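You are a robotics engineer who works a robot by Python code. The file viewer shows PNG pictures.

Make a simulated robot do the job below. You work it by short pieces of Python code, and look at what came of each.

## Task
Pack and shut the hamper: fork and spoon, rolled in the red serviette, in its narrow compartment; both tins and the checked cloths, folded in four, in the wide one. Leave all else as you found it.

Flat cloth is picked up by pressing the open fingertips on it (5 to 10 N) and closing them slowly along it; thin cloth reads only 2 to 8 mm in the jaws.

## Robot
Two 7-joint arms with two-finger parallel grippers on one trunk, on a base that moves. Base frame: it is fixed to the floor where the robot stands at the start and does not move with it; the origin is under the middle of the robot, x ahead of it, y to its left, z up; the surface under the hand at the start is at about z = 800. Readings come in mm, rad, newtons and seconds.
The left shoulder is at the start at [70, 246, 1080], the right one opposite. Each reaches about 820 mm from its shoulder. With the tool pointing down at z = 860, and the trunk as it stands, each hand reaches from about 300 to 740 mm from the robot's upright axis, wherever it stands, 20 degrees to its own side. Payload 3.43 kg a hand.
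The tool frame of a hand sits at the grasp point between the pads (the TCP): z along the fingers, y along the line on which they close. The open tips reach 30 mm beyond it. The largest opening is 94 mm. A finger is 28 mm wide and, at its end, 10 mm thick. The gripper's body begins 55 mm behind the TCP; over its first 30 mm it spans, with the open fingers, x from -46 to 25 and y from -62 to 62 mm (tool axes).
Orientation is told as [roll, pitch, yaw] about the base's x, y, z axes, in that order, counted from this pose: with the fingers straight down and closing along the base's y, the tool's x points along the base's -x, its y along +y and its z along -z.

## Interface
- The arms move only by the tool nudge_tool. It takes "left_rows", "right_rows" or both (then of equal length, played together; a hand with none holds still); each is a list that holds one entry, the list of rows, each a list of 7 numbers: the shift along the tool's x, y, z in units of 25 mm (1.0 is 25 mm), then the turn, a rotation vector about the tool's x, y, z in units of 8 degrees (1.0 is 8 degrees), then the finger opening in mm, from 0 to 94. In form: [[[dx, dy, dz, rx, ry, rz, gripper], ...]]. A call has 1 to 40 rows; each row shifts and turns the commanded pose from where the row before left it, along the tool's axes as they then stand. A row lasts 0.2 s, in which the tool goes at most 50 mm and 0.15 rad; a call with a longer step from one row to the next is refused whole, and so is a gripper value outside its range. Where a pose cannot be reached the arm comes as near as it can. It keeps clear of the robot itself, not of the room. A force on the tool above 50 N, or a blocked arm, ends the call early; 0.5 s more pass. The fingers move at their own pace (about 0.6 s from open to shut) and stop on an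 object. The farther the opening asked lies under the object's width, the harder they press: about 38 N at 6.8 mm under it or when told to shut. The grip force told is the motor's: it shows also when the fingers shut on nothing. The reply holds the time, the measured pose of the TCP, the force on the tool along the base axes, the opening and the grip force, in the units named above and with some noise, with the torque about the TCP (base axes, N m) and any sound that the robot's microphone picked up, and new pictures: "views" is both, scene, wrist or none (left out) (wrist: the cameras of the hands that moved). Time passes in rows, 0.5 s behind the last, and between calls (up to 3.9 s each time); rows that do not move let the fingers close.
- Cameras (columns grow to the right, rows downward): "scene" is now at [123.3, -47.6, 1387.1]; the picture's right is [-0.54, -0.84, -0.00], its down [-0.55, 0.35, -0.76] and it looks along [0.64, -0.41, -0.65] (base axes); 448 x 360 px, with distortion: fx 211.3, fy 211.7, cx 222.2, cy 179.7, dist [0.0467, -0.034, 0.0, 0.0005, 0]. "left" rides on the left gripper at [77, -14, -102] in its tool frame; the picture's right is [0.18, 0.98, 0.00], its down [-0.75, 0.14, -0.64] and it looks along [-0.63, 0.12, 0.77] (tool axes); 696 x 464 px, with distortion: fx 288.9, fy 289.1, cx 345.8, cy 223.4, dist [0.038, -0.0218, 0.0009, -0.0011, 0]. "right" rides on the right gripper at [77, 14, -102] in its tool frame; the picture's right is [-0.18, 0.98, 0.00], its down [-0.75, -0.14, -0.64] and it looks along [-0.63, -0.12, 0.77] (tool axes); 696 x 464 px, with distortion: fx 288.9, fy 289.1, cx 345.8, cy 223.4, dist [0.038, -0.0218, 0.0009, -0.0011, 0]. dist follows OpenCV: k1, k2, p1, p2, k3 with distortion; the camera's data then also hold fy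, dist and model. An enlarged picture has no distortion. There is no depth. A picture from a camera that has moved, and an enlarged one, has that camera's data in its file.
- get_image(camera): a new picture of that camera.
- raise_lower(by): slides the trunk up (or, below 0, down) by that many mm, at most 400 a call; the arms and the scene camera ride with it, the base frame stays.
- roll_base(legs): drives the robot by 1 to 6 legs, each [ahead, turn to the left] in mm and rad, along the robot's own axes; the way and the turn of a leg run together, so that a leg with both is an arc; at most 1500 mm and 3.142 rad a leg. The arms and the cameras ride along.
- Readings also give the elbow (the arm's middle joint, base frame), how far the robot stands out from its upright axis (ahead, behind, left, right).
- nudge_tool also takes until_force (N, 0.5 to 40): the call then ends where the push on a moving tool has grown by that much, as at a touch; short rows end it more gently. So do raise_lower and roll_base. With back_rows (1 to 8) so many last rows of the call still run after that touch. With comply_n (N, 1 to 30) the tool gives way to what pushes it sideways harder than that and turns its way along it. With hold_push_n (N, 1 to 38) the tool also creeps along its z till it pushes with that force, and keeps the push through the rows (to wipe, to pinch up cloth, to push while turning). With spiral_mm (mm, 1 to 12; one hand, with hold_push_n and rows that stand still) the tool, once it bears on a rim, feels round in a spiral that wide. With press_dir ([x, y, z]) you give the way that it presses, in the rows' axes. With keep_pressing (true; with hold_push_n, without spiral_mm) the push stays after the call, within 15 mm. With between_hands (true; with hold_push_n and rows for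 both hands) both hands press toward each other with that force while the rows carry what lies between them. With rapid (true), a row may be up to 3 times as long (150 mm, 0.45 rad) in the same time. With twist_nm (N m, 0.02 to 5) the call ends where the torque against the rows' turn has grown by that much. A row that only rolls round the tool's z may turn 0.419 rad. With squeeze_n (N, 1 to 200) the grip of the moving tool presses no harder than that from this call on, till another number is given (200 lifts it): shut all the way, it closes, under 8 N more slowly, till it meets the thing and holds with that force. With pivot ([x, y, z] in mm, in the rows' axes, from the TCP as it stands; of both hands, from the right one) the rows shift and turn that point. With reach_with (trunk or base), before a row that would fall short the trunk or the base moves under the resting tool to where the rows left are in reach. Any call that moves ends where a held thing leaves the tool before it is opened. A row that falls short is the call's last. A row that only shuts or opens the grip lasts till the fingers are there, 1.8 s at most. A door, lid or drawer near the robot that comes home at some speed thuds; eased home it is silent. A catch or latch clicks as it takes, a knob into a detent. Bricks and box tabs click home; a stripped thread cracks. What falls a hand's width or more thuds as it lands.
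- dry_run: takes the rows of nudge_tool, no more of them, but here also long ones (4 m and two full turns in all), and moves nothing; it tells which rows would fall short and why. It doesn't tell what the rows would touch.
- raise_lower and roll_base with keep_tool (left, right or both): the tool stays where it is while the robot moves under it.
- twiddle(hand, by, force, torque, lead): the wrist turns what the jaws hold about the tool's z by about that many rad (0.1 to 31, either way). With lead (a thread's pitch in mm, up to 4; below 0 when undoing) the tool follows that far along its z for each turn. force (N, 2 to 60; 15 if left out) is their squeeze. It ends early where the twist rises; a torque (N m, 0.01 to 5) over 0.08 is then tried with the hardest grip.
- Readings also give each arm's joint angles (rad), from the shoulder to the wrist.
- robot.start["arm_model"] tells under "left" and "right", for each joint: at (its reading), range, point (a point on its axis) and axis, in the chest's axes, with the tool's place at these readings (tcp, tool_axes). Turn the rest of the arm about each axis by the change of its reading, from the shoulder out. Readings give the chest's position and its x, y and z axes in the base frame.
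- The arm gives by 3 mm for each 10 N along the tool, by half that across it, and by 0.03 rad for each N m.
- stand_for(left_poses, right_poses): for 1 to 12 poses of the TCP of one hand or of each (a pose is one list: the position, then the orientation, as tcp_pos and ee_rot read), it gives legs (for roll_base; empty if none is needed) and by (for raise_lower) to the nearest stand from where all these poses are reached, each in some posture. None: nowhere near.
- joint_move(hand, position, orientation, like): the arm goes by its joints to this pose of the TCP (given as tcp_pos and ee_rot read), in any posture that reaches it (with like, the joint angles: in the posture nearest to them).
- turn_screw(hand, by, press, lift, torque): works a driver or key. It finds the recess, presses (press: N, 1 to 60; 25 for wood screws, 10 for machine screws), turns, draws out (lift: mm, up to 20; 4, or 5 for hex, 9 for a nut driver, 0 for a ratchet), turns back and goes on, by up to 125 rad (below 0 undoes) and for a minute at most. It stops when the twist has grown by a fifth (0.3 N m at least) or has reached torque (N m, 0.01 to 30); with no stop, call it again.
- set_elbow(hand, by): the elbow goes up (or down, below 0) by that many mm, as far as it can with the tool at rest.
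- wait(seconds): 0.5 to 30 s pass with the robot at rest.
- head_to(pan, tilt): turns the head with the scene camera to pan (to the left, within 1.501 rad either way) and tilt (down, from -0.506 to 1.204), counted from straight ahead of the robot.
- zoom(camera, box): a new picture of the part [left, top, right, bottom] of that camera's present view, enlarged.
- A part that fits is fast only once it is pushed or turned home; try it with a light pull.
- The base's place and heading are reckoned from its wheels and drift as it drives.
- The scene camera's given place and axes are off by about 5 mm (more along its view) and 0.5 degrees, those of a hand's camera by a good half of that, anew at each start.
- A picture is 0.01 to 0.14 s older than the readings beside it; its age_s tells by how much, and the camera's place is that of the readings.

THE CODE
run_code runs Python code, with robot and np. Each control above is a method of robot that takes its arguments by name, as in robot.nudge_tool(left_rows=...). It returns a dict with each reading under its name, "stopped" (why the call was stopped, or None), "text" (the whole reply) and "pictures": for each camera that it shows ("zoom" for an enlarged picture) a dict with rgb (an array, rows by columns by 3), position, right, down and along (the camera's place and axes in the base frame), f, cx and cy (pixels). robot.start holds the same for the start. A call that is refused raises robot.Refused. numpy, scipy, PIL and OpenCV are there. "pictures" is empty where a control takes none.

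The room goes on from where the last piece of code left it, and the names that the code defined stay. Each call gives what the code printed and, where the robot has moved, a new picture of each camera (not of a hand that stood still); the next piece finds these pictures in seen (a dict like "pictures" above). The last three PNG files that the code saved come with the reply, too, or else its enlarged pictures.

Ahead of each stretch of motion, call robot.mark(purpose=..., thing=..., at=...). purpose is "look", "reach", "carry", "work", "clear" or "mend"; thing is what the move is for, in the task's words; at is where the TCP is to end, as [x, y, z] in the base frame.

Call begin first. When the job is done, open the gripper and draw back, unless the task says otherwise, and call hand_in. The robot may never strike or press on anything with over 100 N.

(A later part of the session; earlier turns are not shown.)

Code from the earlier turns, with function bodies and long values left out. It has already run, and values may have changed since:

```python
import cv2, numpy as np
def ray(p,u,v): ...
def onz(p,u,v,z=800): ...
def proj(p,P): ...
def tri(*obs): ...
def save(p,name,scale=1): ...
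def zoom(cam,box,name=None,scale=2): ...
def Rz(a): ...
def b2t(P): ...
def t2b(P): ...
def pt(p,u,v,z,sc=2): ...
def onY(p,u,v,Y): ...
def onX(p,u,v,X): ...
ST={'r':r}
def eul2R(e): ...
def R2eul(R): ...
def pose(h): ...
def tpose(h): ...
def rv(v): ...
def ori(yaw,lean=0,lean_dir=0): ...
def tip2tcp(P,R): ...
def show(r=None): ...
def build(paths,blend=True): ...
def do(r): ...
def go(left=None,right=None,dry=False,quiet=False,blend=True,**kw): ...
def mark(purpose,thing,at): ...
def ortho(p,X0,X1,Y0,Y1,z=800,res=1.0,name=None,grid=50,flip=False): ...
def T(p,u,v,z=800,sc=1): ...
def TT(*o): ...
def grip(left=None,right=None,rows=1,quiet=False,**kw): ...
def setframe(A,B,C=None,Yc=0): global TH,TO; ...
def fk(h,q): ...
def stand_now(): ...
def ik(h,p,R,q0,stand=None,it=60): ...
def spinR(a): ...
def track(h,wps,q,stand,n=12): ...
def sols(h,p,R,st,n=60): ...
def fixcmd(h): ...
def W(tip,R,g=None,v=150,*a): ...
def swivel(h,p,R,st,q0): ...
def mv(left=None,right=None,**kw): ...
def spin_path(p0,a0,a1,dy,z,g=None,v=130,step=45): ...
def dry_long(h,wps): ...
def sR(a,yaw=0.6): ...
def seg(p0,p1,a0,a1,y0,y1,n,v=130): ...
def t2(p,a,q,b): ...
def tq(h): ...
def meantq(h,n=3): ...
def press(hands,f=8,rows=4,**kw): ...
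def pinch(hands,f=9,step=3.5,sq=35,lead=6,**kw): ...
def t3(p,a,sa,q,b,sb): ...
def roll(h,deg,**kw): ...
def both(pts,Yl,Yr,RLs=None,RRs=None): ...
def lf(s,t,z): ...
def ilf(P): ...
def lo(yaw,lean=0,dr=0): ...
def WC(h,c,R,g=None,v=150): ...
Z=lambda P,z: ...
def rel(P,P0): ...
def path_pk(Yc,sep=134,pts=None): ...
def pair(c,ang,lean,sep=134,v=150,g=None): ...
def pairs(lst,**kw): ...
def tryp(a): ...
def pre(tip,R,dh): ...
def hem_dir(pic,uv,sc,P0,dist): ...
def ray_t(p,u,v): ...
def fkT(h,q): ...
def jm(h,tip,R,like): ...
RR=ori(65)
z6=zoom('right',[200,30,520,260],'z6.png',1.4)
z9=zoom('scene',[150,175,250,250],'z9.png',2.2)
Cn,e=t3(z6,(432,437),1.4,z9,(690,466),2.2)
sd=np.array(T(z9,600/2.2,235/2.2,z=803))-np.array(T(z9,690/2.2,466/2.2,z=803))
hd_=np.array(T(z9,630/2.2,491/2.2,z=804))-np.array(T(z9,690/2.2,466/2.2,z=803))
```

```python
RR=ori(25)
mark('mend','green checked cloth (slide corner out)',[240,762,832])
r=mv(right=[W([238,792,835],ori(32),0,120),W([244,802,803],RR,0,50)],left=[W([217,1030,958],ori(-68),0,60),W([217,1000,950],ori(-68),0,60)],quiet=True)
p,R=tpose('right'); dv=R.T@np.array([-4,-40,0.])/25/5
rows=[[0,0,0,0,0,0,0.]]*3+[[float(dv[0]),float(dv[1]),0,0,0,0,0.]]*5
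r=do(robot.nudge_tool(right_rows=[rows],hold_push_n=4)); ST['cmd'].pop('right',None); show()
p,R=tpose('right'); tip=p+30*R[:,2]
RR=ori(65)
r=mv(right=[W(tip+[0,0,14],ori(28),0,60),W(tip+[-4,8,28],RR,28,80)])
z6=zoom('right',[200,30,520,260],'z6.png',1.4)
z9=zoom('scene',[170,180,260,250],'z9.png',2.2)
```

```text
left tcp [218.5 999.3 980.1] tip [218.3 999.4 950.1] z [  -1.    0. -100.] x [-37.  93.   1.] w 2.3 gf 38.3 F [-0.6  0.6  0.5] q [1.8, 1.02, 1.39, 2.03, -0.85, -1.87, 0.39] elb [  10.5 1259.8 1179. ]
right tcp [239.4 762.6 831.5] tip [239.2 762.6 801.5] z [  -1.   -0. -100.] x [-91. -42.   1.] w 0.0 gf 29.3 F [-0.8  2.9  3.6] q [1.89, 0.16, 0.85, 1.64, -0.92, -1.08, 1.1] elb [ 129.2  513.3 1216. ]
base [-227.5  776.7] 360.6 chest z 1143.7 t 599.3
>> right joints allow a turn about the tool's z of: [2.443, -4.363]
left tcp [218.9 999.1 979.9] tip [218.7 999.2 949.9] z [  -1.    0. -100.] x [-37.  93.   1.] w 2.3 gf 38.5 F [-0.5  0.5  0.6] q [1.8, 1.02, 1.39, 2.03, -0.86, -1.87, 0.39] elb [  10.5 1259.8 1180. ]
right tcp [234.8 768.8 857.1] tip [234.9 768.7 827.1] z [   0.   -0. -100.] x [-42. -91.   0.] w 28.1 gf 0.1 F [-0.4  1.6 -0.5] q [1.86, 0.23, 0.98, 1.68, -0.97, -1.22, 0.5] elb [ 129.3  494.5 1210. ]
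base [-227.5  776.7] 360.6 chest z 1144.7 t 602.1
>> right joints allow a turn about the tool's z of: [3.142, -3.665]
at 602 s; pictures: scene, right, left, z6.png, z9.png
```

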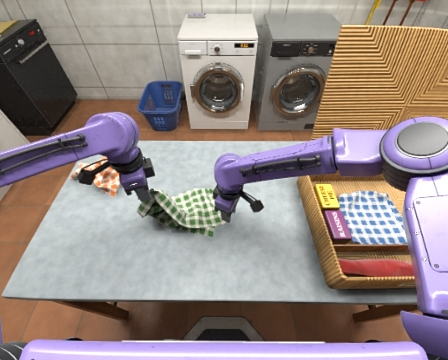

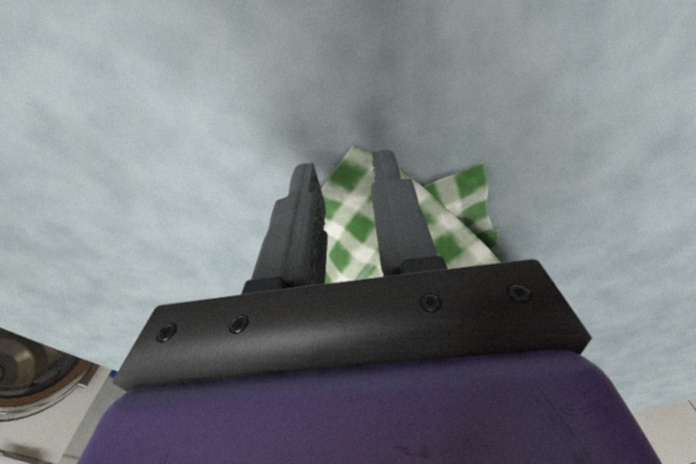

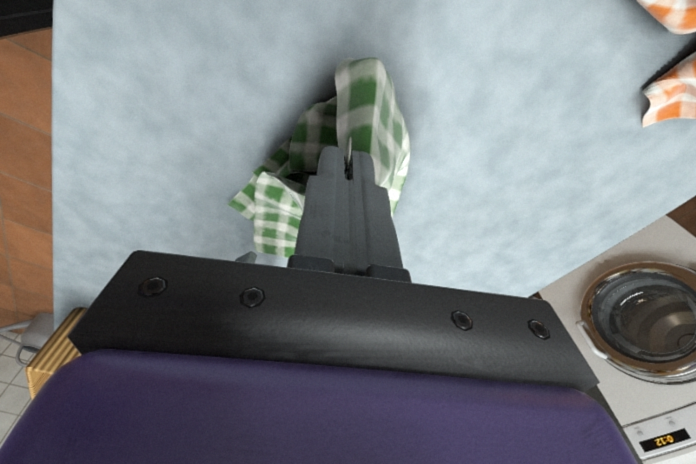

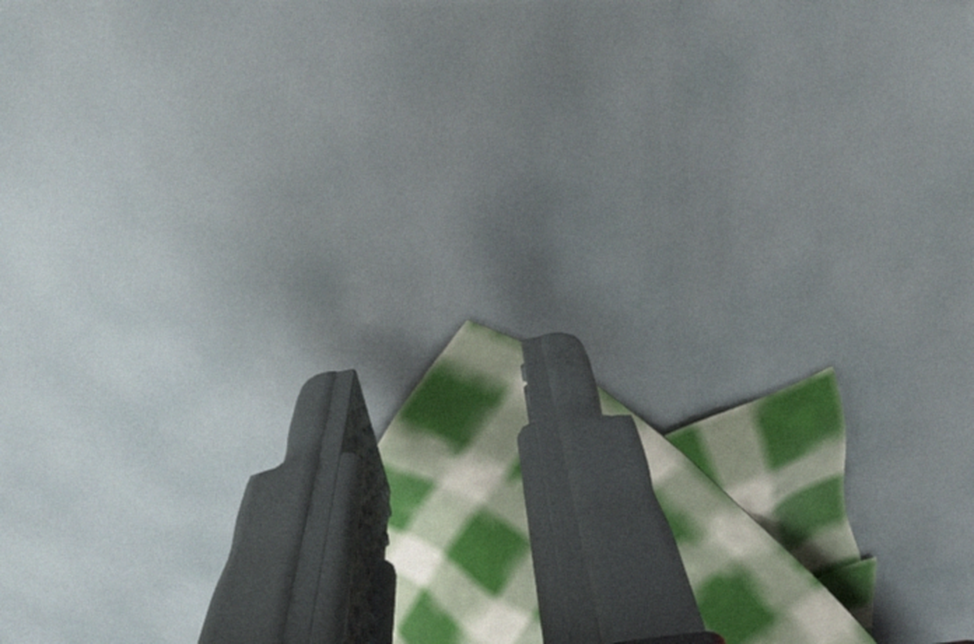

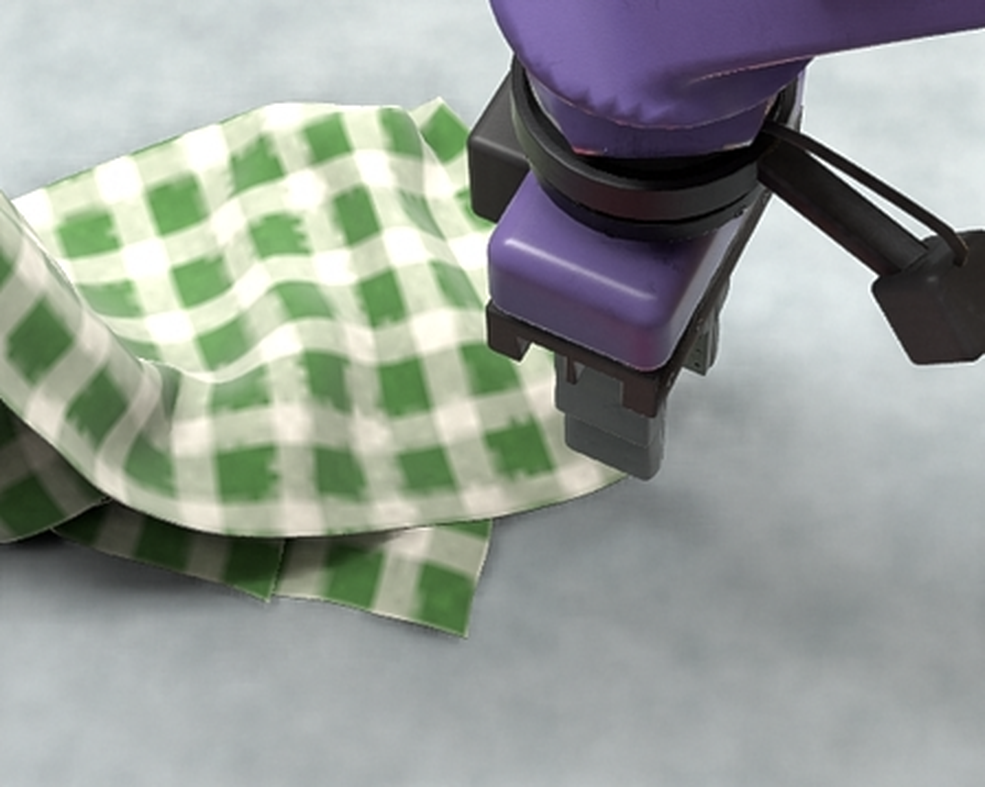

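```python
show()
ps=robot.get_image(camera='scene')['pictures']['scene']; pr=robot.get_image(camera='right')['pictures']['right']; pl=robot.get_image(camera='left')['pictures']['left']
save(ps,'a.png',2.5); save(pr,'b.png',1.6); save(pl,'c.png',1.6)
```

```text
left tcp [218.9 999.1 979.9] tip [218.7 999.2 949.9] z [  -1.    0. -100.] x [-37.  93.   1.] w 2.3 gf 38.5 F [-0.5  0.5  0.6] q [1.8, 1.02, 1.39, 2.03, -0.86, -1.87, 0.39] elb [  10.5 1259.8 1180. ]
right tcp [234.8 768.8 857.1] tip [234.9 768.7 827.1] z [   0.   -0. -100.] x [-42. -91.   0.] w 28.1 gf 0.1 F [-0.4  1.6 -0.5] q [1.86, 0.23, 0.98, 1.68, -0.97, -1.22, 0.5] elb [ 129.3  494.5 1210. ]
base [-227.5  776.7] 360.6 chest z 1144.7 t 602.1
>> right joints allow a turn about the tool's z of: [3.142, -3.665]
at 602 s; pictures: a.png, b.png, c.png
```

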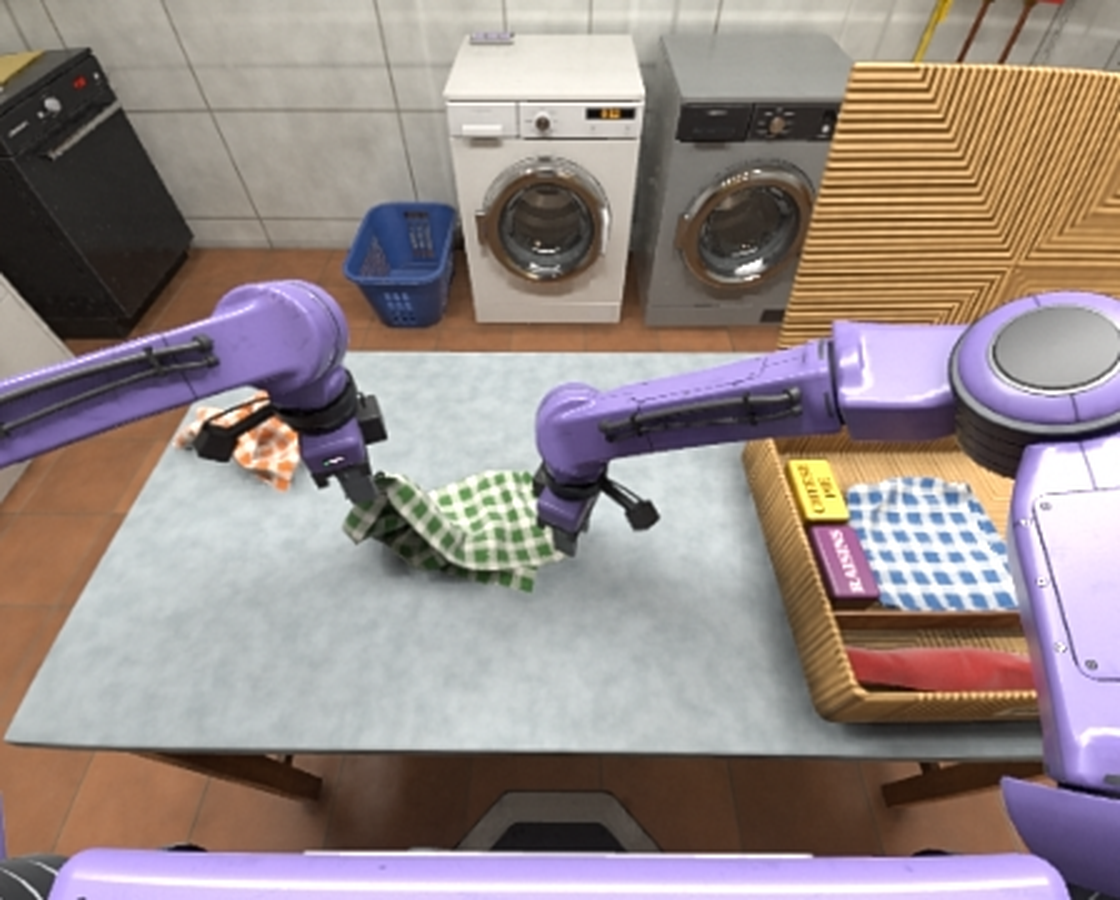

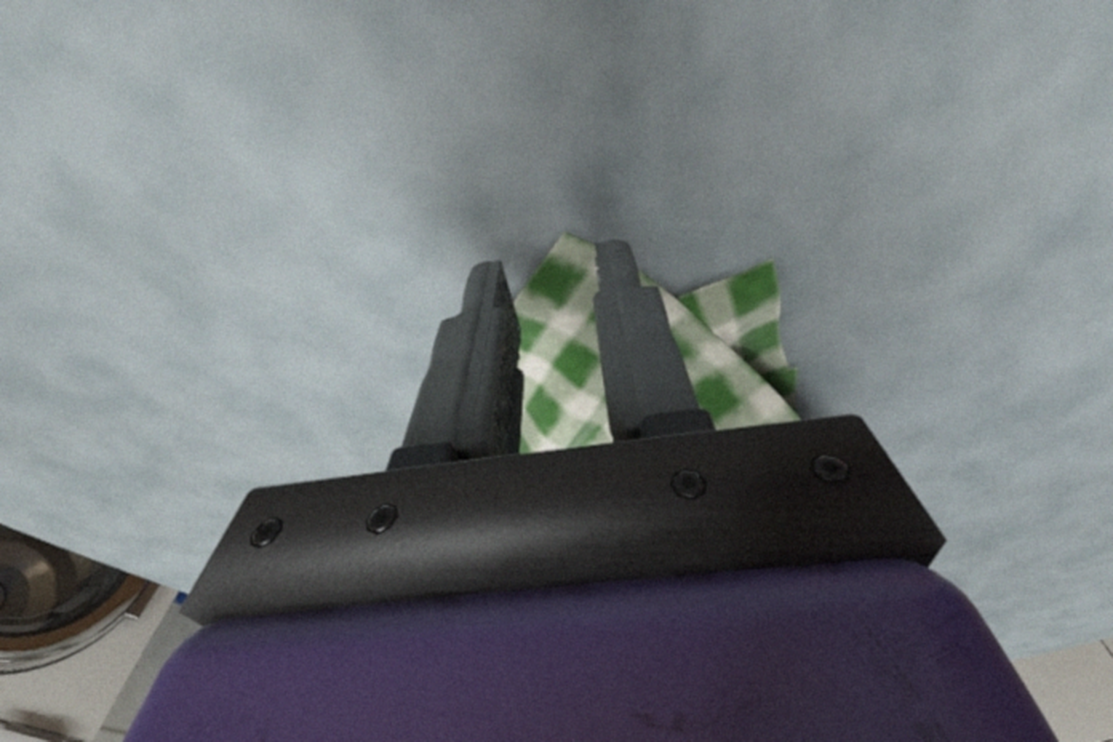

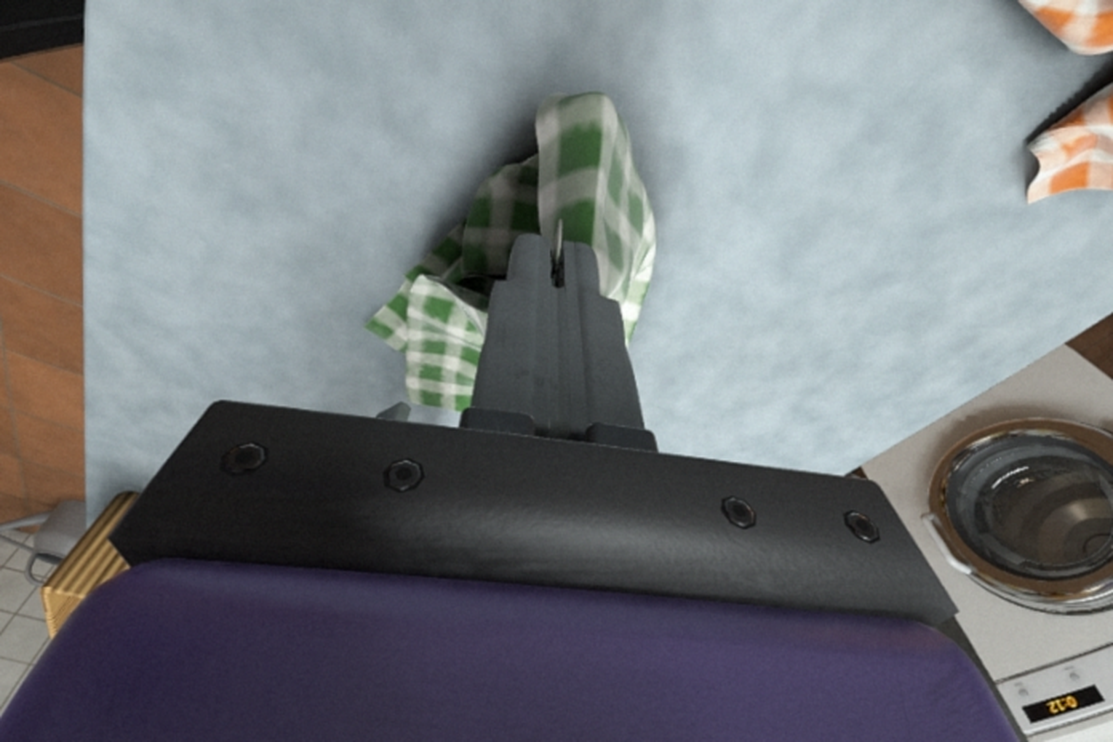

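```python
for uv in [(564,235),(515,300),(600,245),(660,285),(775,262),(680,295),(795,370),(522,365)]:
    print(uv,T(pr,*uv,z=802,sc=1.6))
zr=zoom('right',(280,110,530,300),'a.png',1.5)
ortho(zr,170,330,700,880,802,0.2,'b.png',grid=20)
zs=zoom('scene',(125,165,245,255),'c.png',2)
```

```text
(564, 235) [229.1 766.5 802. ]
(515, 300) [260.9 778.  802. ]
(600, 245) [220.5 777.4 802. ]
(660, 285) [210.3 805.5 802. ]
(775, 262) [170.8 821.6 802. ]
(680, 295) [206.  814.2 802. ]
(795, 370) [181.4 880.2 802. ]
(522, 365) [279.8 806.8 802. ]
at 602 s; pictures: a.png, b.png, c.png
```

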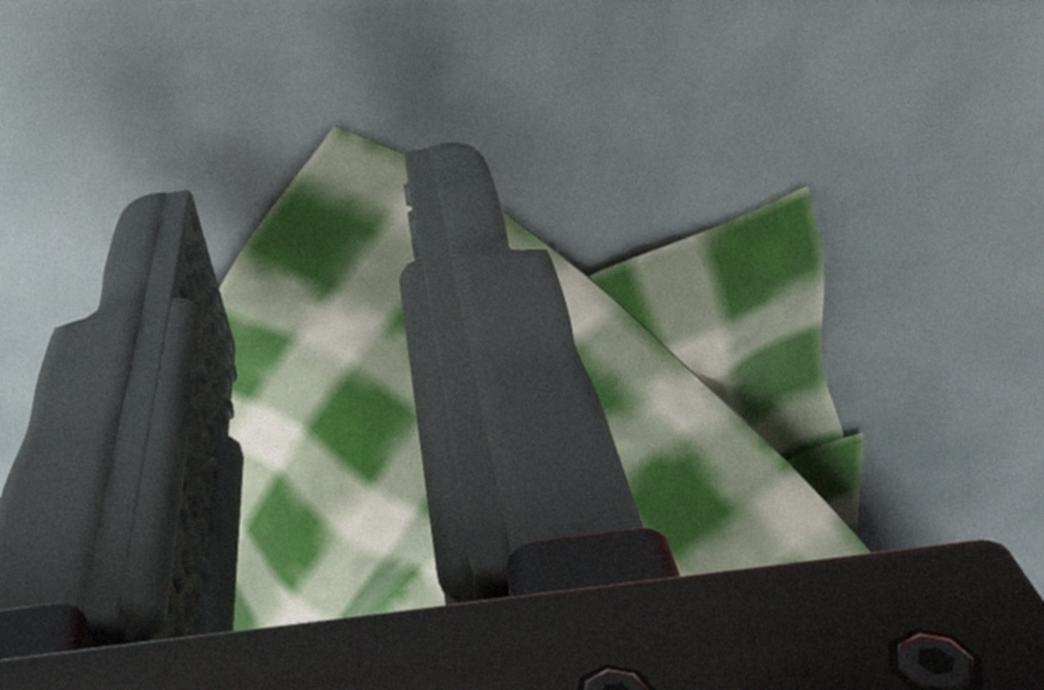

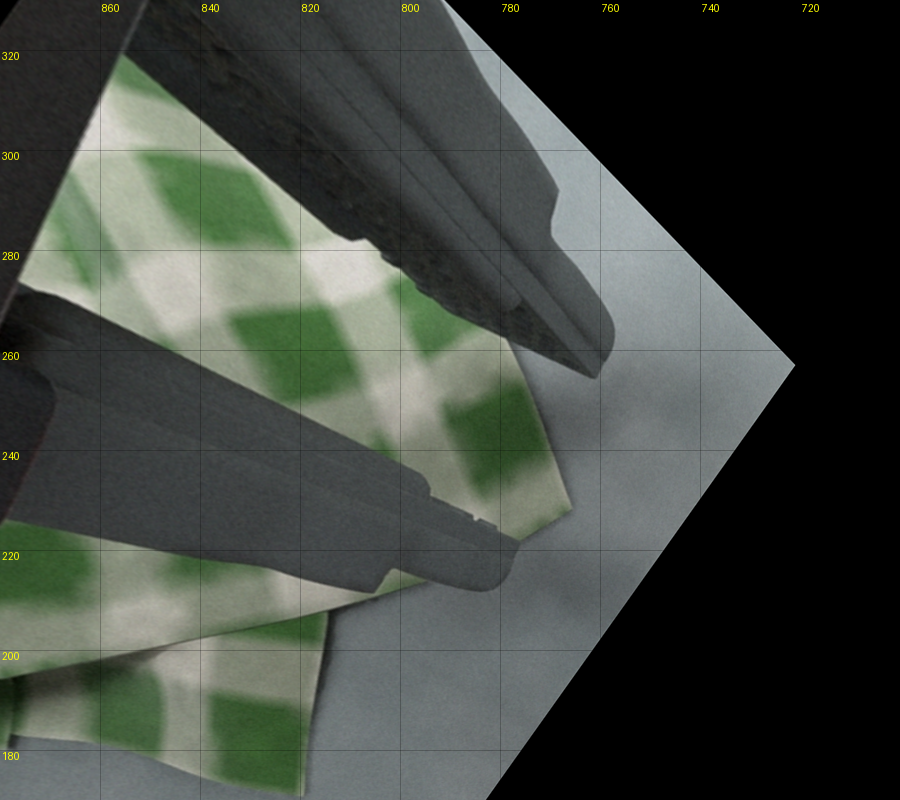

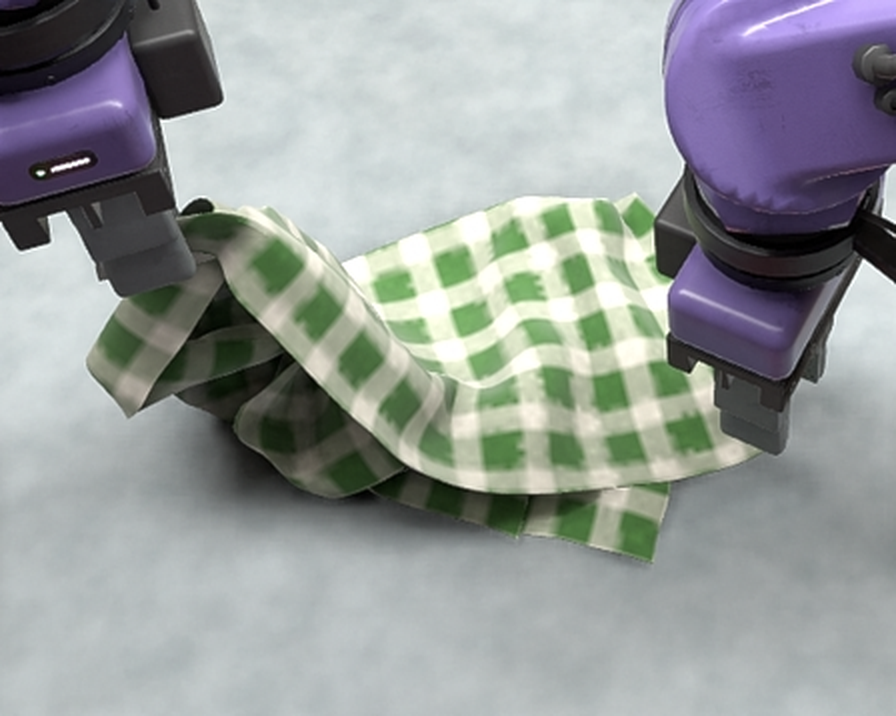

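```python
mark('reach','green checked cloth',(237,784,833))
mv(right=[W((237,784,802.5),ori(66),28,60)],quiet=True)
pinch(['right'])
zs=zoom('scene',(125,165,245,255),'c.png',2)
zr=zoom('right',(280,110,530,300),'a.png',1.5)
```

```text
left tcp [218.1 999.3 980.4] tip [217.8 999.4 950.4] z [  -1.    0. -100.] x [-37.  93.   1.] w 2.3 gf 38.1 F [-0.8  0.4  0.5] q [1.8, 1.02, 1.39, 2.03, -0.86, -1.87, 0.39] elb [  10.5 1259.8 1180. ]
right tcp [236.4 782.1 831.5] tip [236.3 782.4 801.5] z [  -0.    1. -100.] x [-40. -91.  -1.] w 0.0 gf 29.5 F [-0.6  1.6  9. ] q [1.8, 0.18, 0.96, 1.61, -1.0, -1.17, 0.47] elb [ 134.5  511.4 1194. ]
base [-227.5  776.7] 360.6 chest z 1144.7 t 608.5
>> left_mean force: [0.17, -0.74, 0.59]
>> right_mean force: [0.37, -1.35, 8.51]
>> right joints allow a turn about the tool's z of: [3.142, -3.665]
at 609 s; pictures: scene, right, c.png, a.png
```

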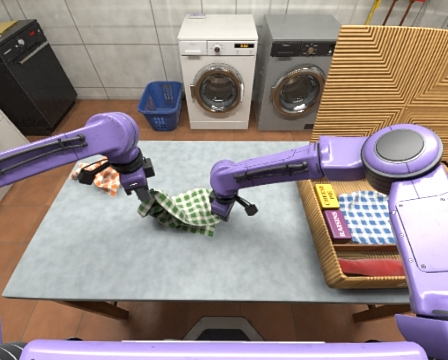

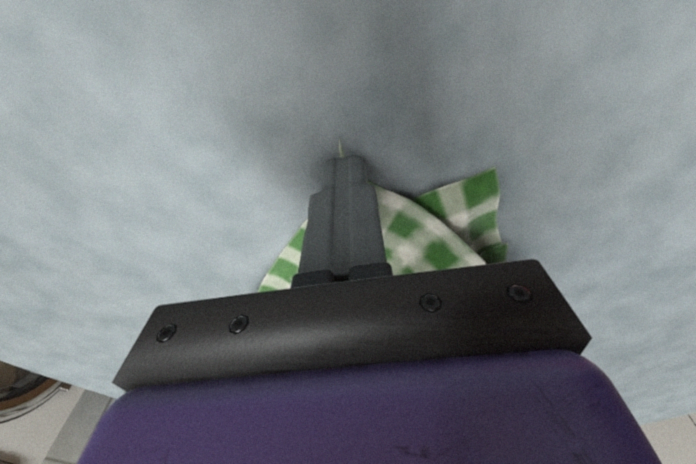

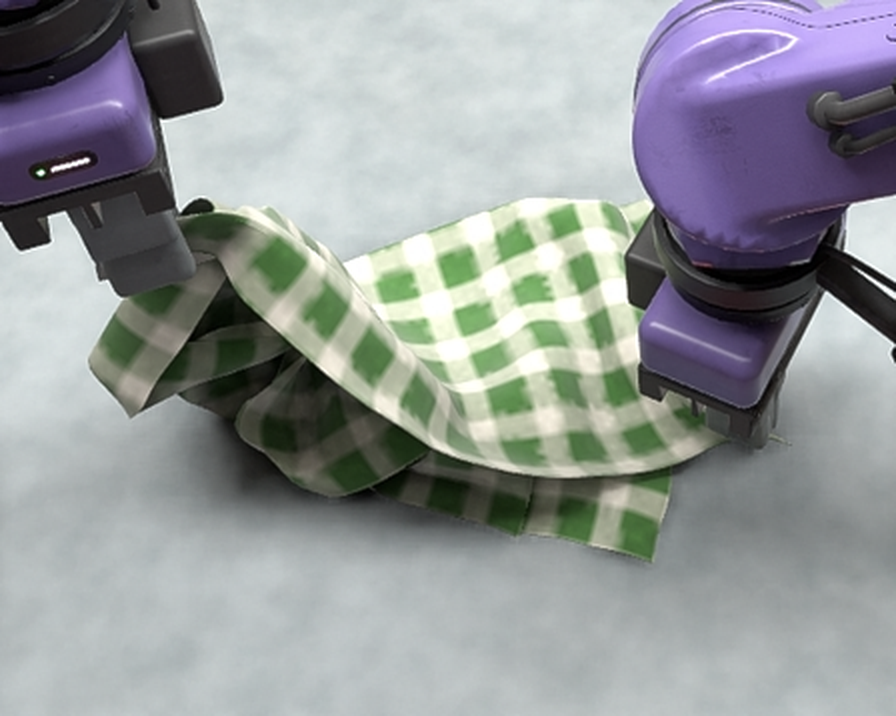

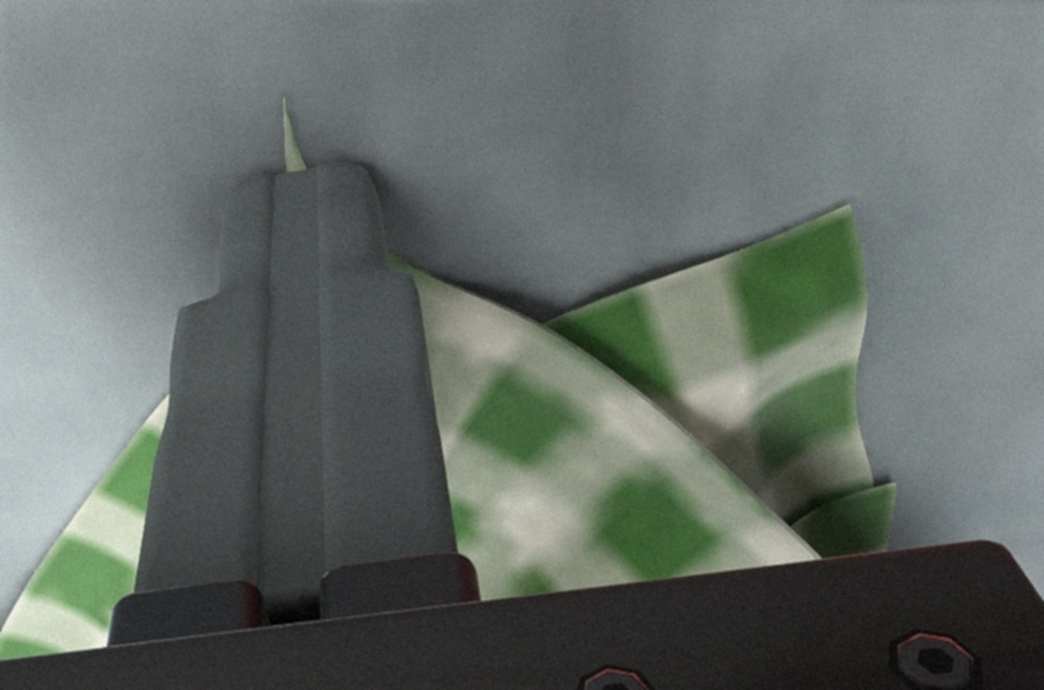

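```python
fixcmd('right')
mark('carry','green checked cloth',(232,765,900))
mv(right=[W((235,778,825),ori(66),0,80),W((232,765,870),ori(68),0,120)])
zs=zoom('scene',(125,150,255,255),'c.png',2)
zr=zoom('right',(250,110,500,300),'a.png',1.5)
```

```text
left tcp [218.8 999.3 980.1] tip [218.6 999.4 950.1] z [  -1.    0. -100.] x [-37.  93.   1.] w 2.3 gf 37.8 F [-0.4  0.7  0.5] q [1.8, 1.02, 1.39, 2.03, -0.85, -1.87, 0.39] elb [  10.5 1259.8 1179. ]
right tcp [231.9 765.2 898.1] tip [231.8 765.1 868.1] z [  -0.   -0. -100.] x [-38. -93.   0.] w 0.0 gf 29.8 F [-0.7  1.2 -0.9] q [1.95, 0.27, 1.0, 1.72, -0.87, -1.28, 0.46] elb [ 120.2  485.7 1236. ]
base [-227.5  776.7] 360.6 chest z 1143.9 t 610.0
>> right joints allow a turn about the tool's z of: [3.316, -3.84]
at 610 s; pictures: scene, right, c.png, a.png
```

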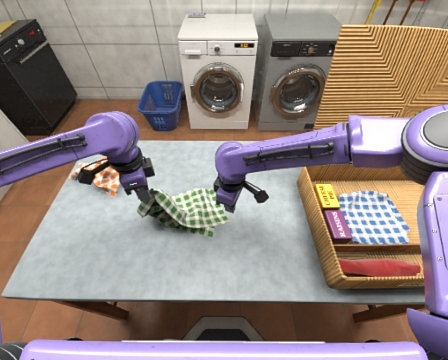

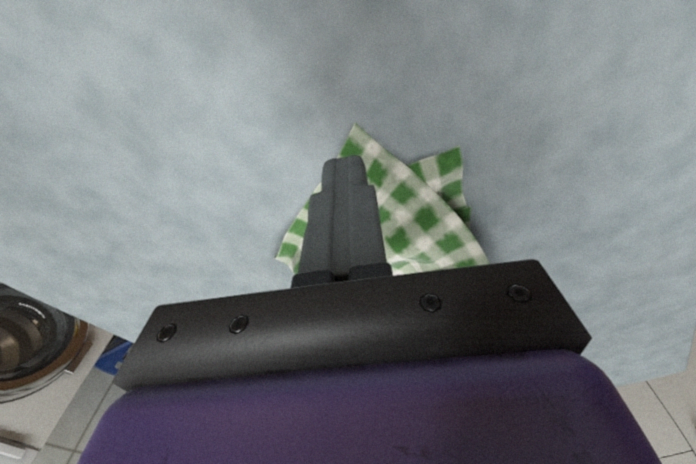

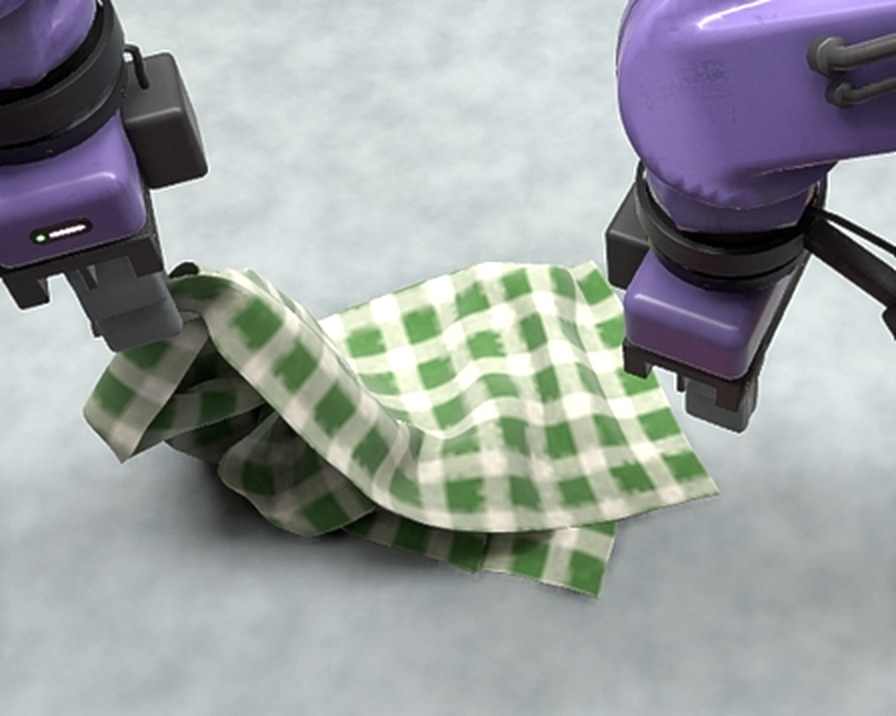

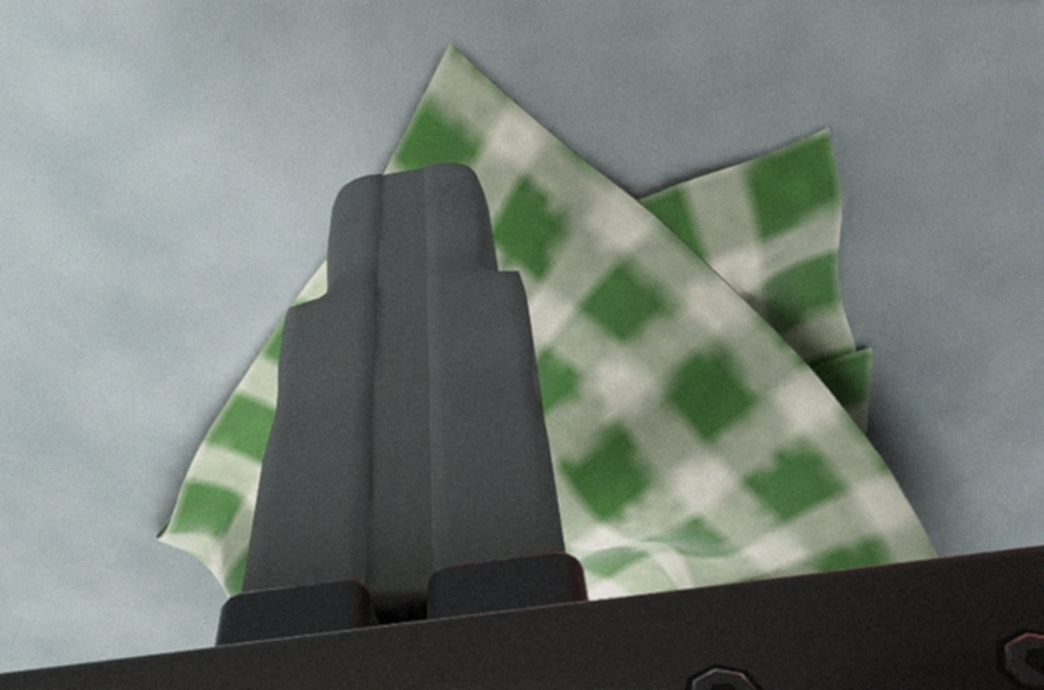

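```python
for uv in [(451,45),(388,170),(325,265),(550,140),(640,200),(828,128),(160,538)]:
    print(uv,T(zr,*uv,z=802,sc=1.5))
ortho(zr,160,340,720,900,802,0.2,'b.png',grid=20)
```

```text
(451, 45) [224.  765.2 802. ]
(388, 170) [248.5 780.2 802. ]
(325, 265) [272.8 791.5 802. ]
(550, 140) [217.4 792.5 802. ]
(640, 200) [208.  814.7 802. ]
(828, 128) [169.4 820.5 802. ]
(160, 538) [361.3 837.  802. ]
at 610 s; pictures: b.png
```

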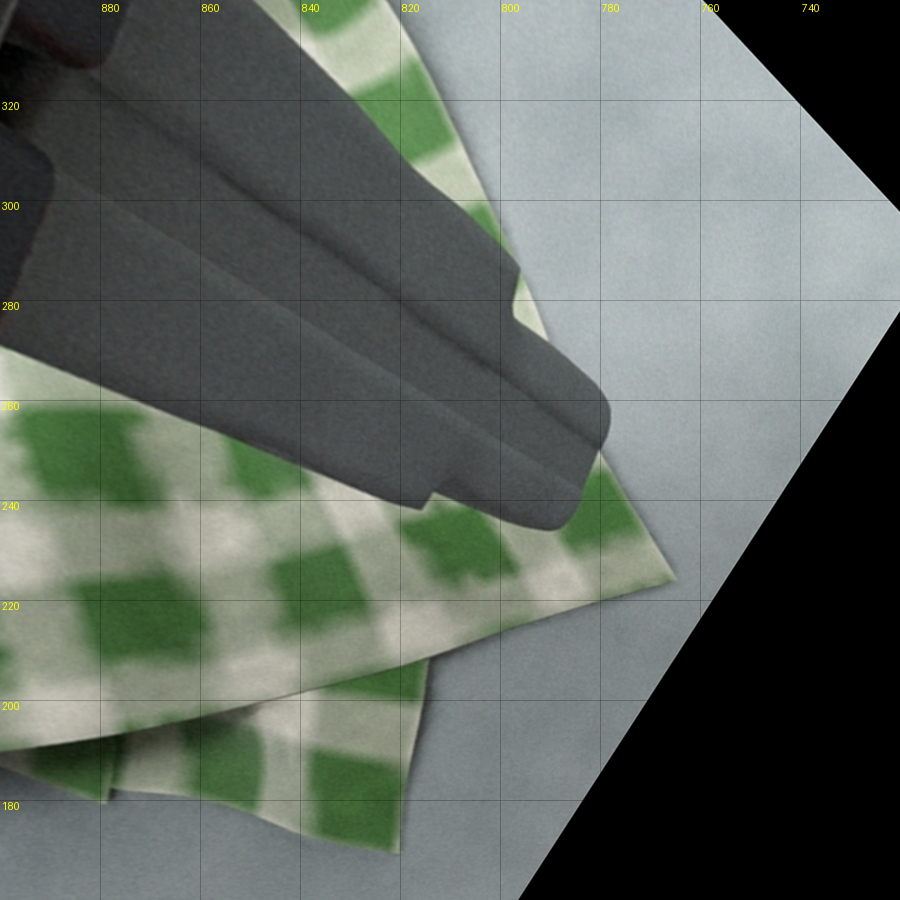

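```python
mark('mend','green checked cloth',(236,793,833))
mv(right=[W((236,792,825),ori(70),34,120),W((236.5,794,802.5),ori(70),34,60)],quiet=True)
pinch(['right'],f=9,step=3)
zs=zoom('scene',(125,165,245,255),'c.png',2)
zr=zoom('right',(280,110,530,300),'a.png',1.5)
```

```text
left tcp [218.  999.1 980.4] tip [217.8 999.3 950.4] z [  -1.    0. -100.] x [-37.  93.   1.] w 2.3 gf 37.6 F [-0.1  0.6  0.5] q [1.8, 1.02, 1.39, 2.03, -0.86, -1.87, 0.39] elb [  10.5 1259.8 1180. ]
right tcp [235.5 794.4 831.6] tip [235.2 794.6 801.6] z [  -1.    1. -100.] x [-34. -94.  -0.] w 1.9 gf 24.2 F [-1.5  1.1  8.9] q [1.79, 0.14, 0.97, 1.57, -0.98, -1.19, 0.4] elb [ 136.1  522.1 1191. ]
base [-227.5  776.7] 360.6 chest z 1144.5 t 615.8
>> left_mean force: [-0.13, -0.76, 0.32]
>> right_mean force: [0.65, -1.2, 8.43]
>> right joints allow a turn about the tool's z of: [3.142, -3.665]
at 616 s; pictures: scene, right, c.png, a.png
```

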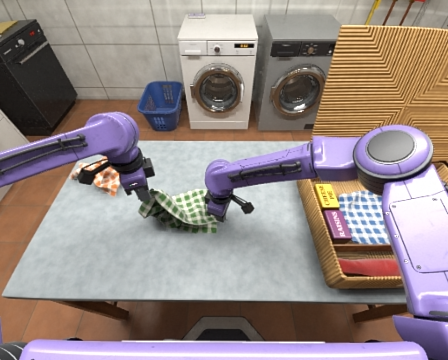

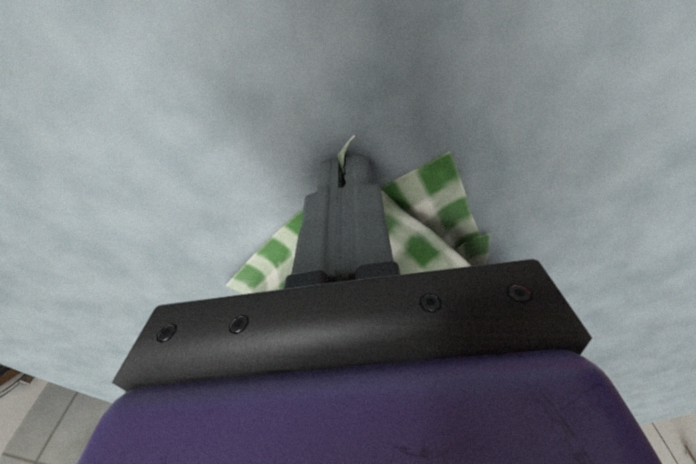

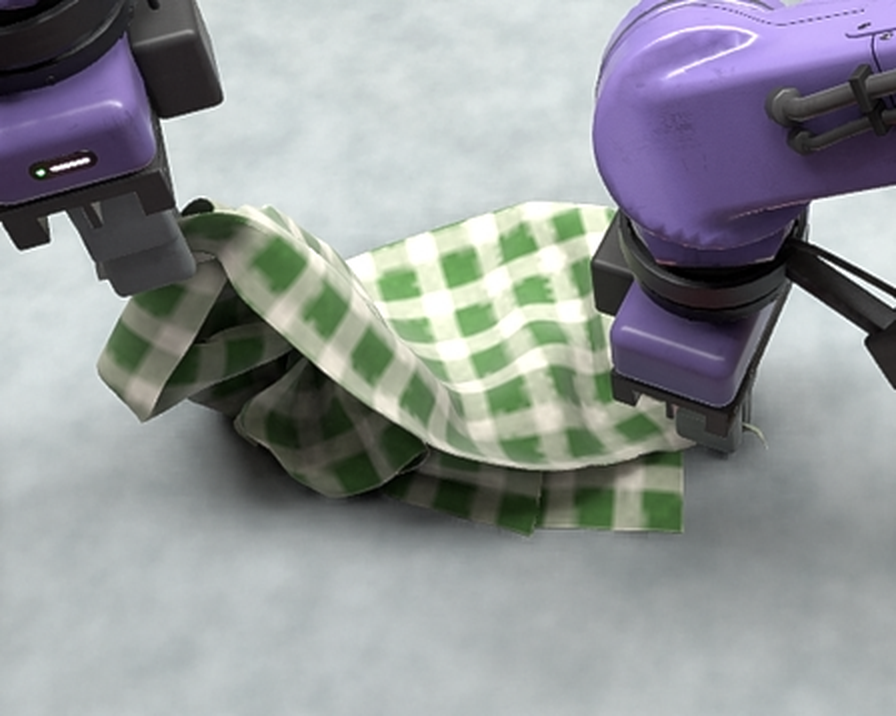

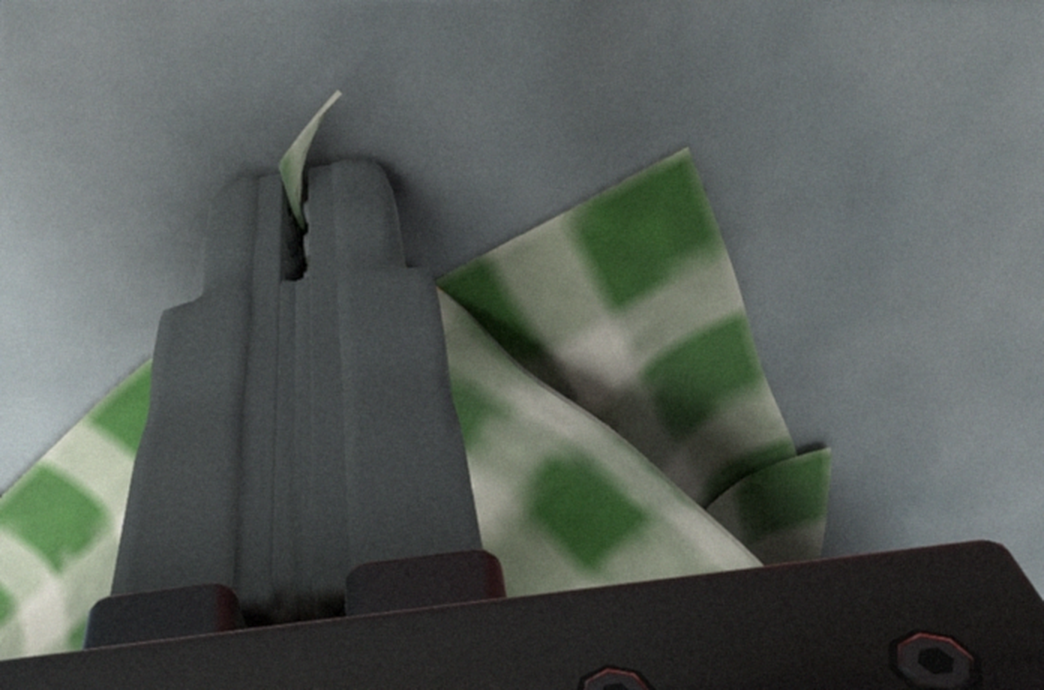

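```python
fixcmd('right')
mark('carry','green checked cloth',(222,735,980))
mv(right=[W((235,790,825),ori(70),0,80),W((222,735,950),ori(72),0,140)])
zs=zoom('scene',(115,130,275,255),'c.png',2)
zr=zoom('right',(200,60,560,330),'a.png',1.5)
```

```text
left tcp [219.  999.2 980. ] tip [218.7 999.4 950. ] z [  -1.    0. -100.] x [-37.  93.   1.] w 2.3 gf 38.0 F [-0.3  0.8  0.5] q [1.8, 1.02, 1.39, 2.03, -0.86, -1.87, 0.39] elb [  10.4 1259.9 1179. ]
right tcp [222.2 734.7 978.5] tip [222.1 734.6 948.5] z [  -0.   -0. -100.] x [-31. -95.   0.] w 1.9 gf 24.6 F [-0.8  1.6 -0.8] q [2.12, 0.41, 1.06, 1.84, -0.72, -1.43, 0.39] elb [  92.1  444.6 1276. ]
base [-227.5  776.7] 360.6 chest z 1144.4 t 618.0
>> right joints allow a turn about the tool's z of: [3.491, -4.189]
at 618 s; pictures: scene, right, c.png, a.png
```

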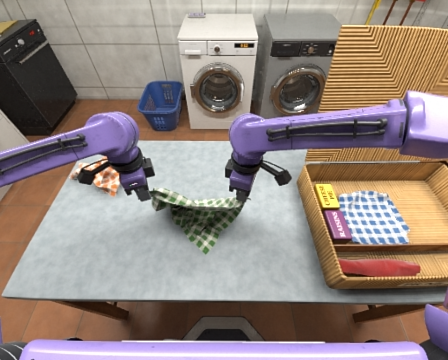

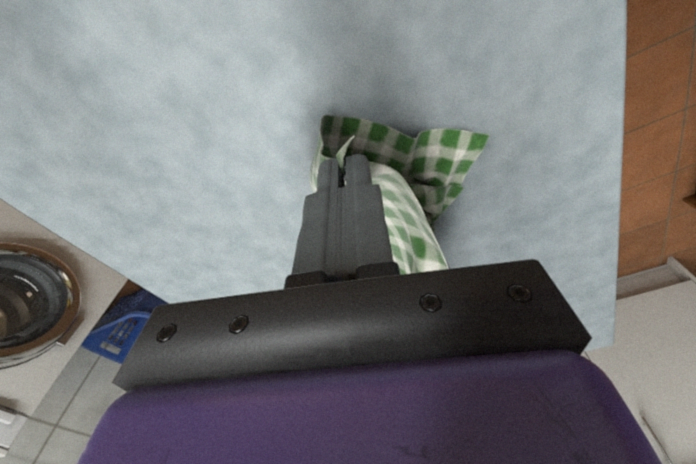

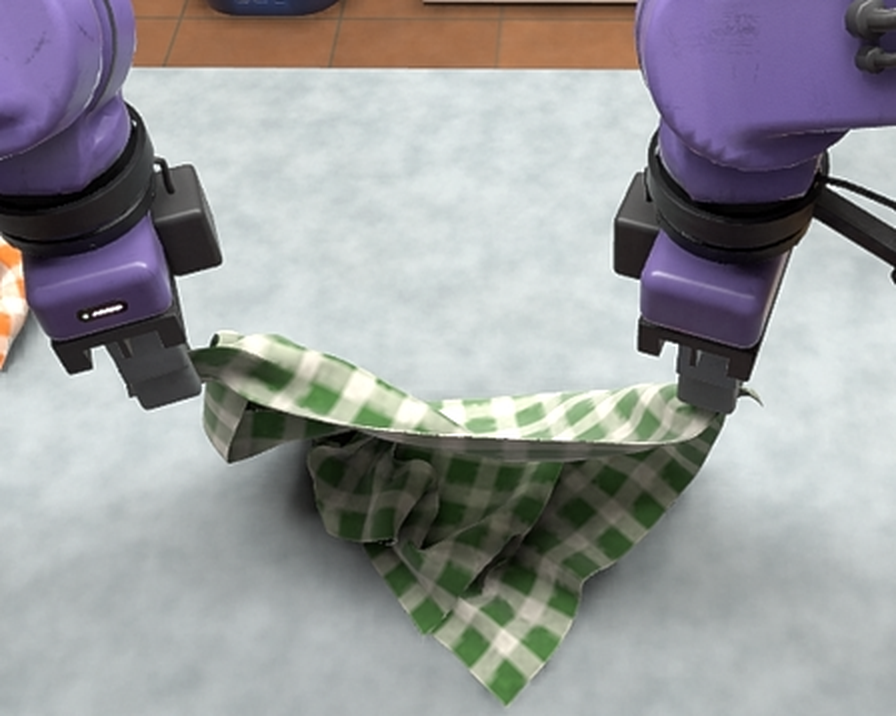

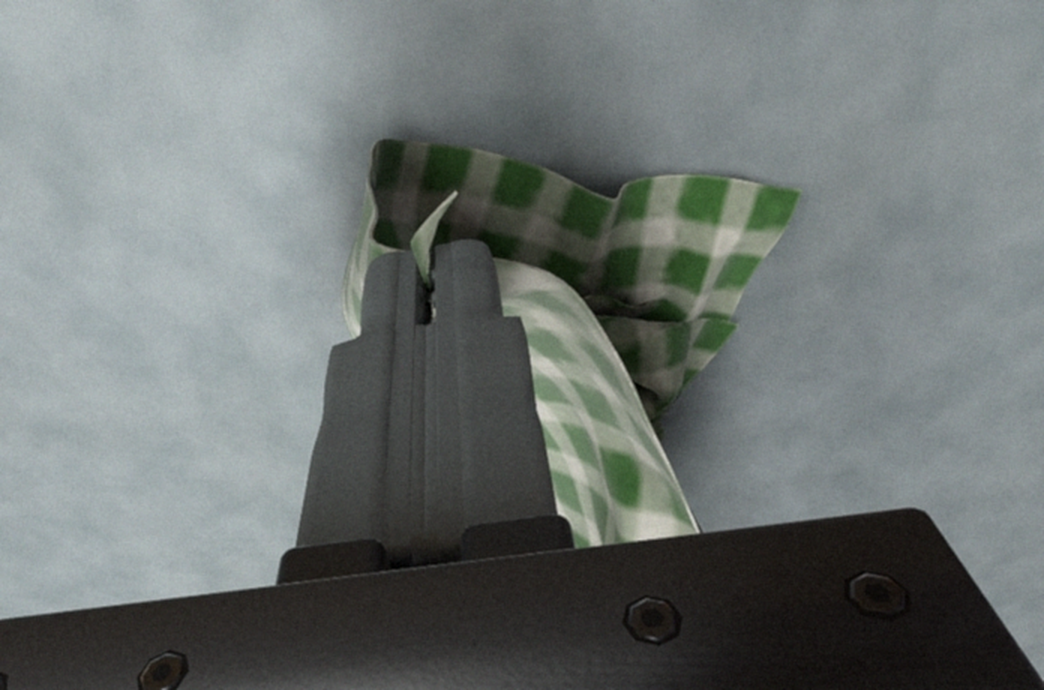

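```python
LF={'O':[200,812],'a':0}
a=dict(left=[W(lf(10,165,1060),ori(-75),0,150),W(lf(0,146,1175),ori(-80),0,150)],right=[W(lf(10,-115,1060),ori(77),0,150),W(lf(0,-146,1175),ori(80),0,150)])
print(tryp(a))
```

```text
dry 9 rows: ['every row is in reach']
at 618 s; pictures: scene
```

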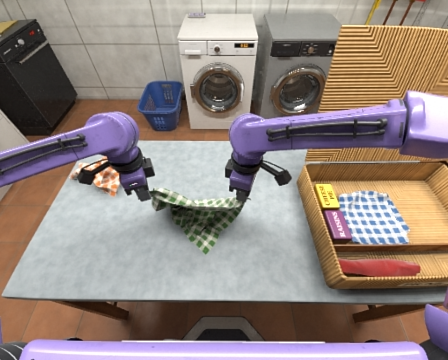

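```python
mark('carry','green checked cloth',lf(0,-146,1205))
mv(**a)
zs=zoom('scene',(100,60,330,270),'c.png',2)
```

```text
left tcp [ 202.6  954.2 1205.4] tip [ 202.5  954.4 1175.4] z [  -0.    0. -100.] x [-17.  98.   0.] w 2.3 gf 37.9 F [-0.2 -3.   0.1] q [2.29, 0.77, 1.44, 1.75, -0.12, -2.34, 0.48] elb [  12.6 1208.8 1291. ]
right tcp [ 200.8  665.7 1204.4] tip [ 200.7  665.8 1174.4] z [  -0.    0. -100.] x [-18. -98.  -0.] w 1.9 gf 24.4 F [-0.3  4.8 -0.7] q [2.54, 0.59, 1.15, 1.73, -0.11, -2.02, 0.29] elb [   5.3  396.6 1348. ]
base [-227.5  776.7] 360.6 chest z 1144.2 t 620.3
>> left joints allow a turn about the tool's z of: [4.014, -3.316]
>> right joints allow a turn about the tool's z of: [3.142, -4.189]
at 620 s; pictures: scene, right, left, c.png
```

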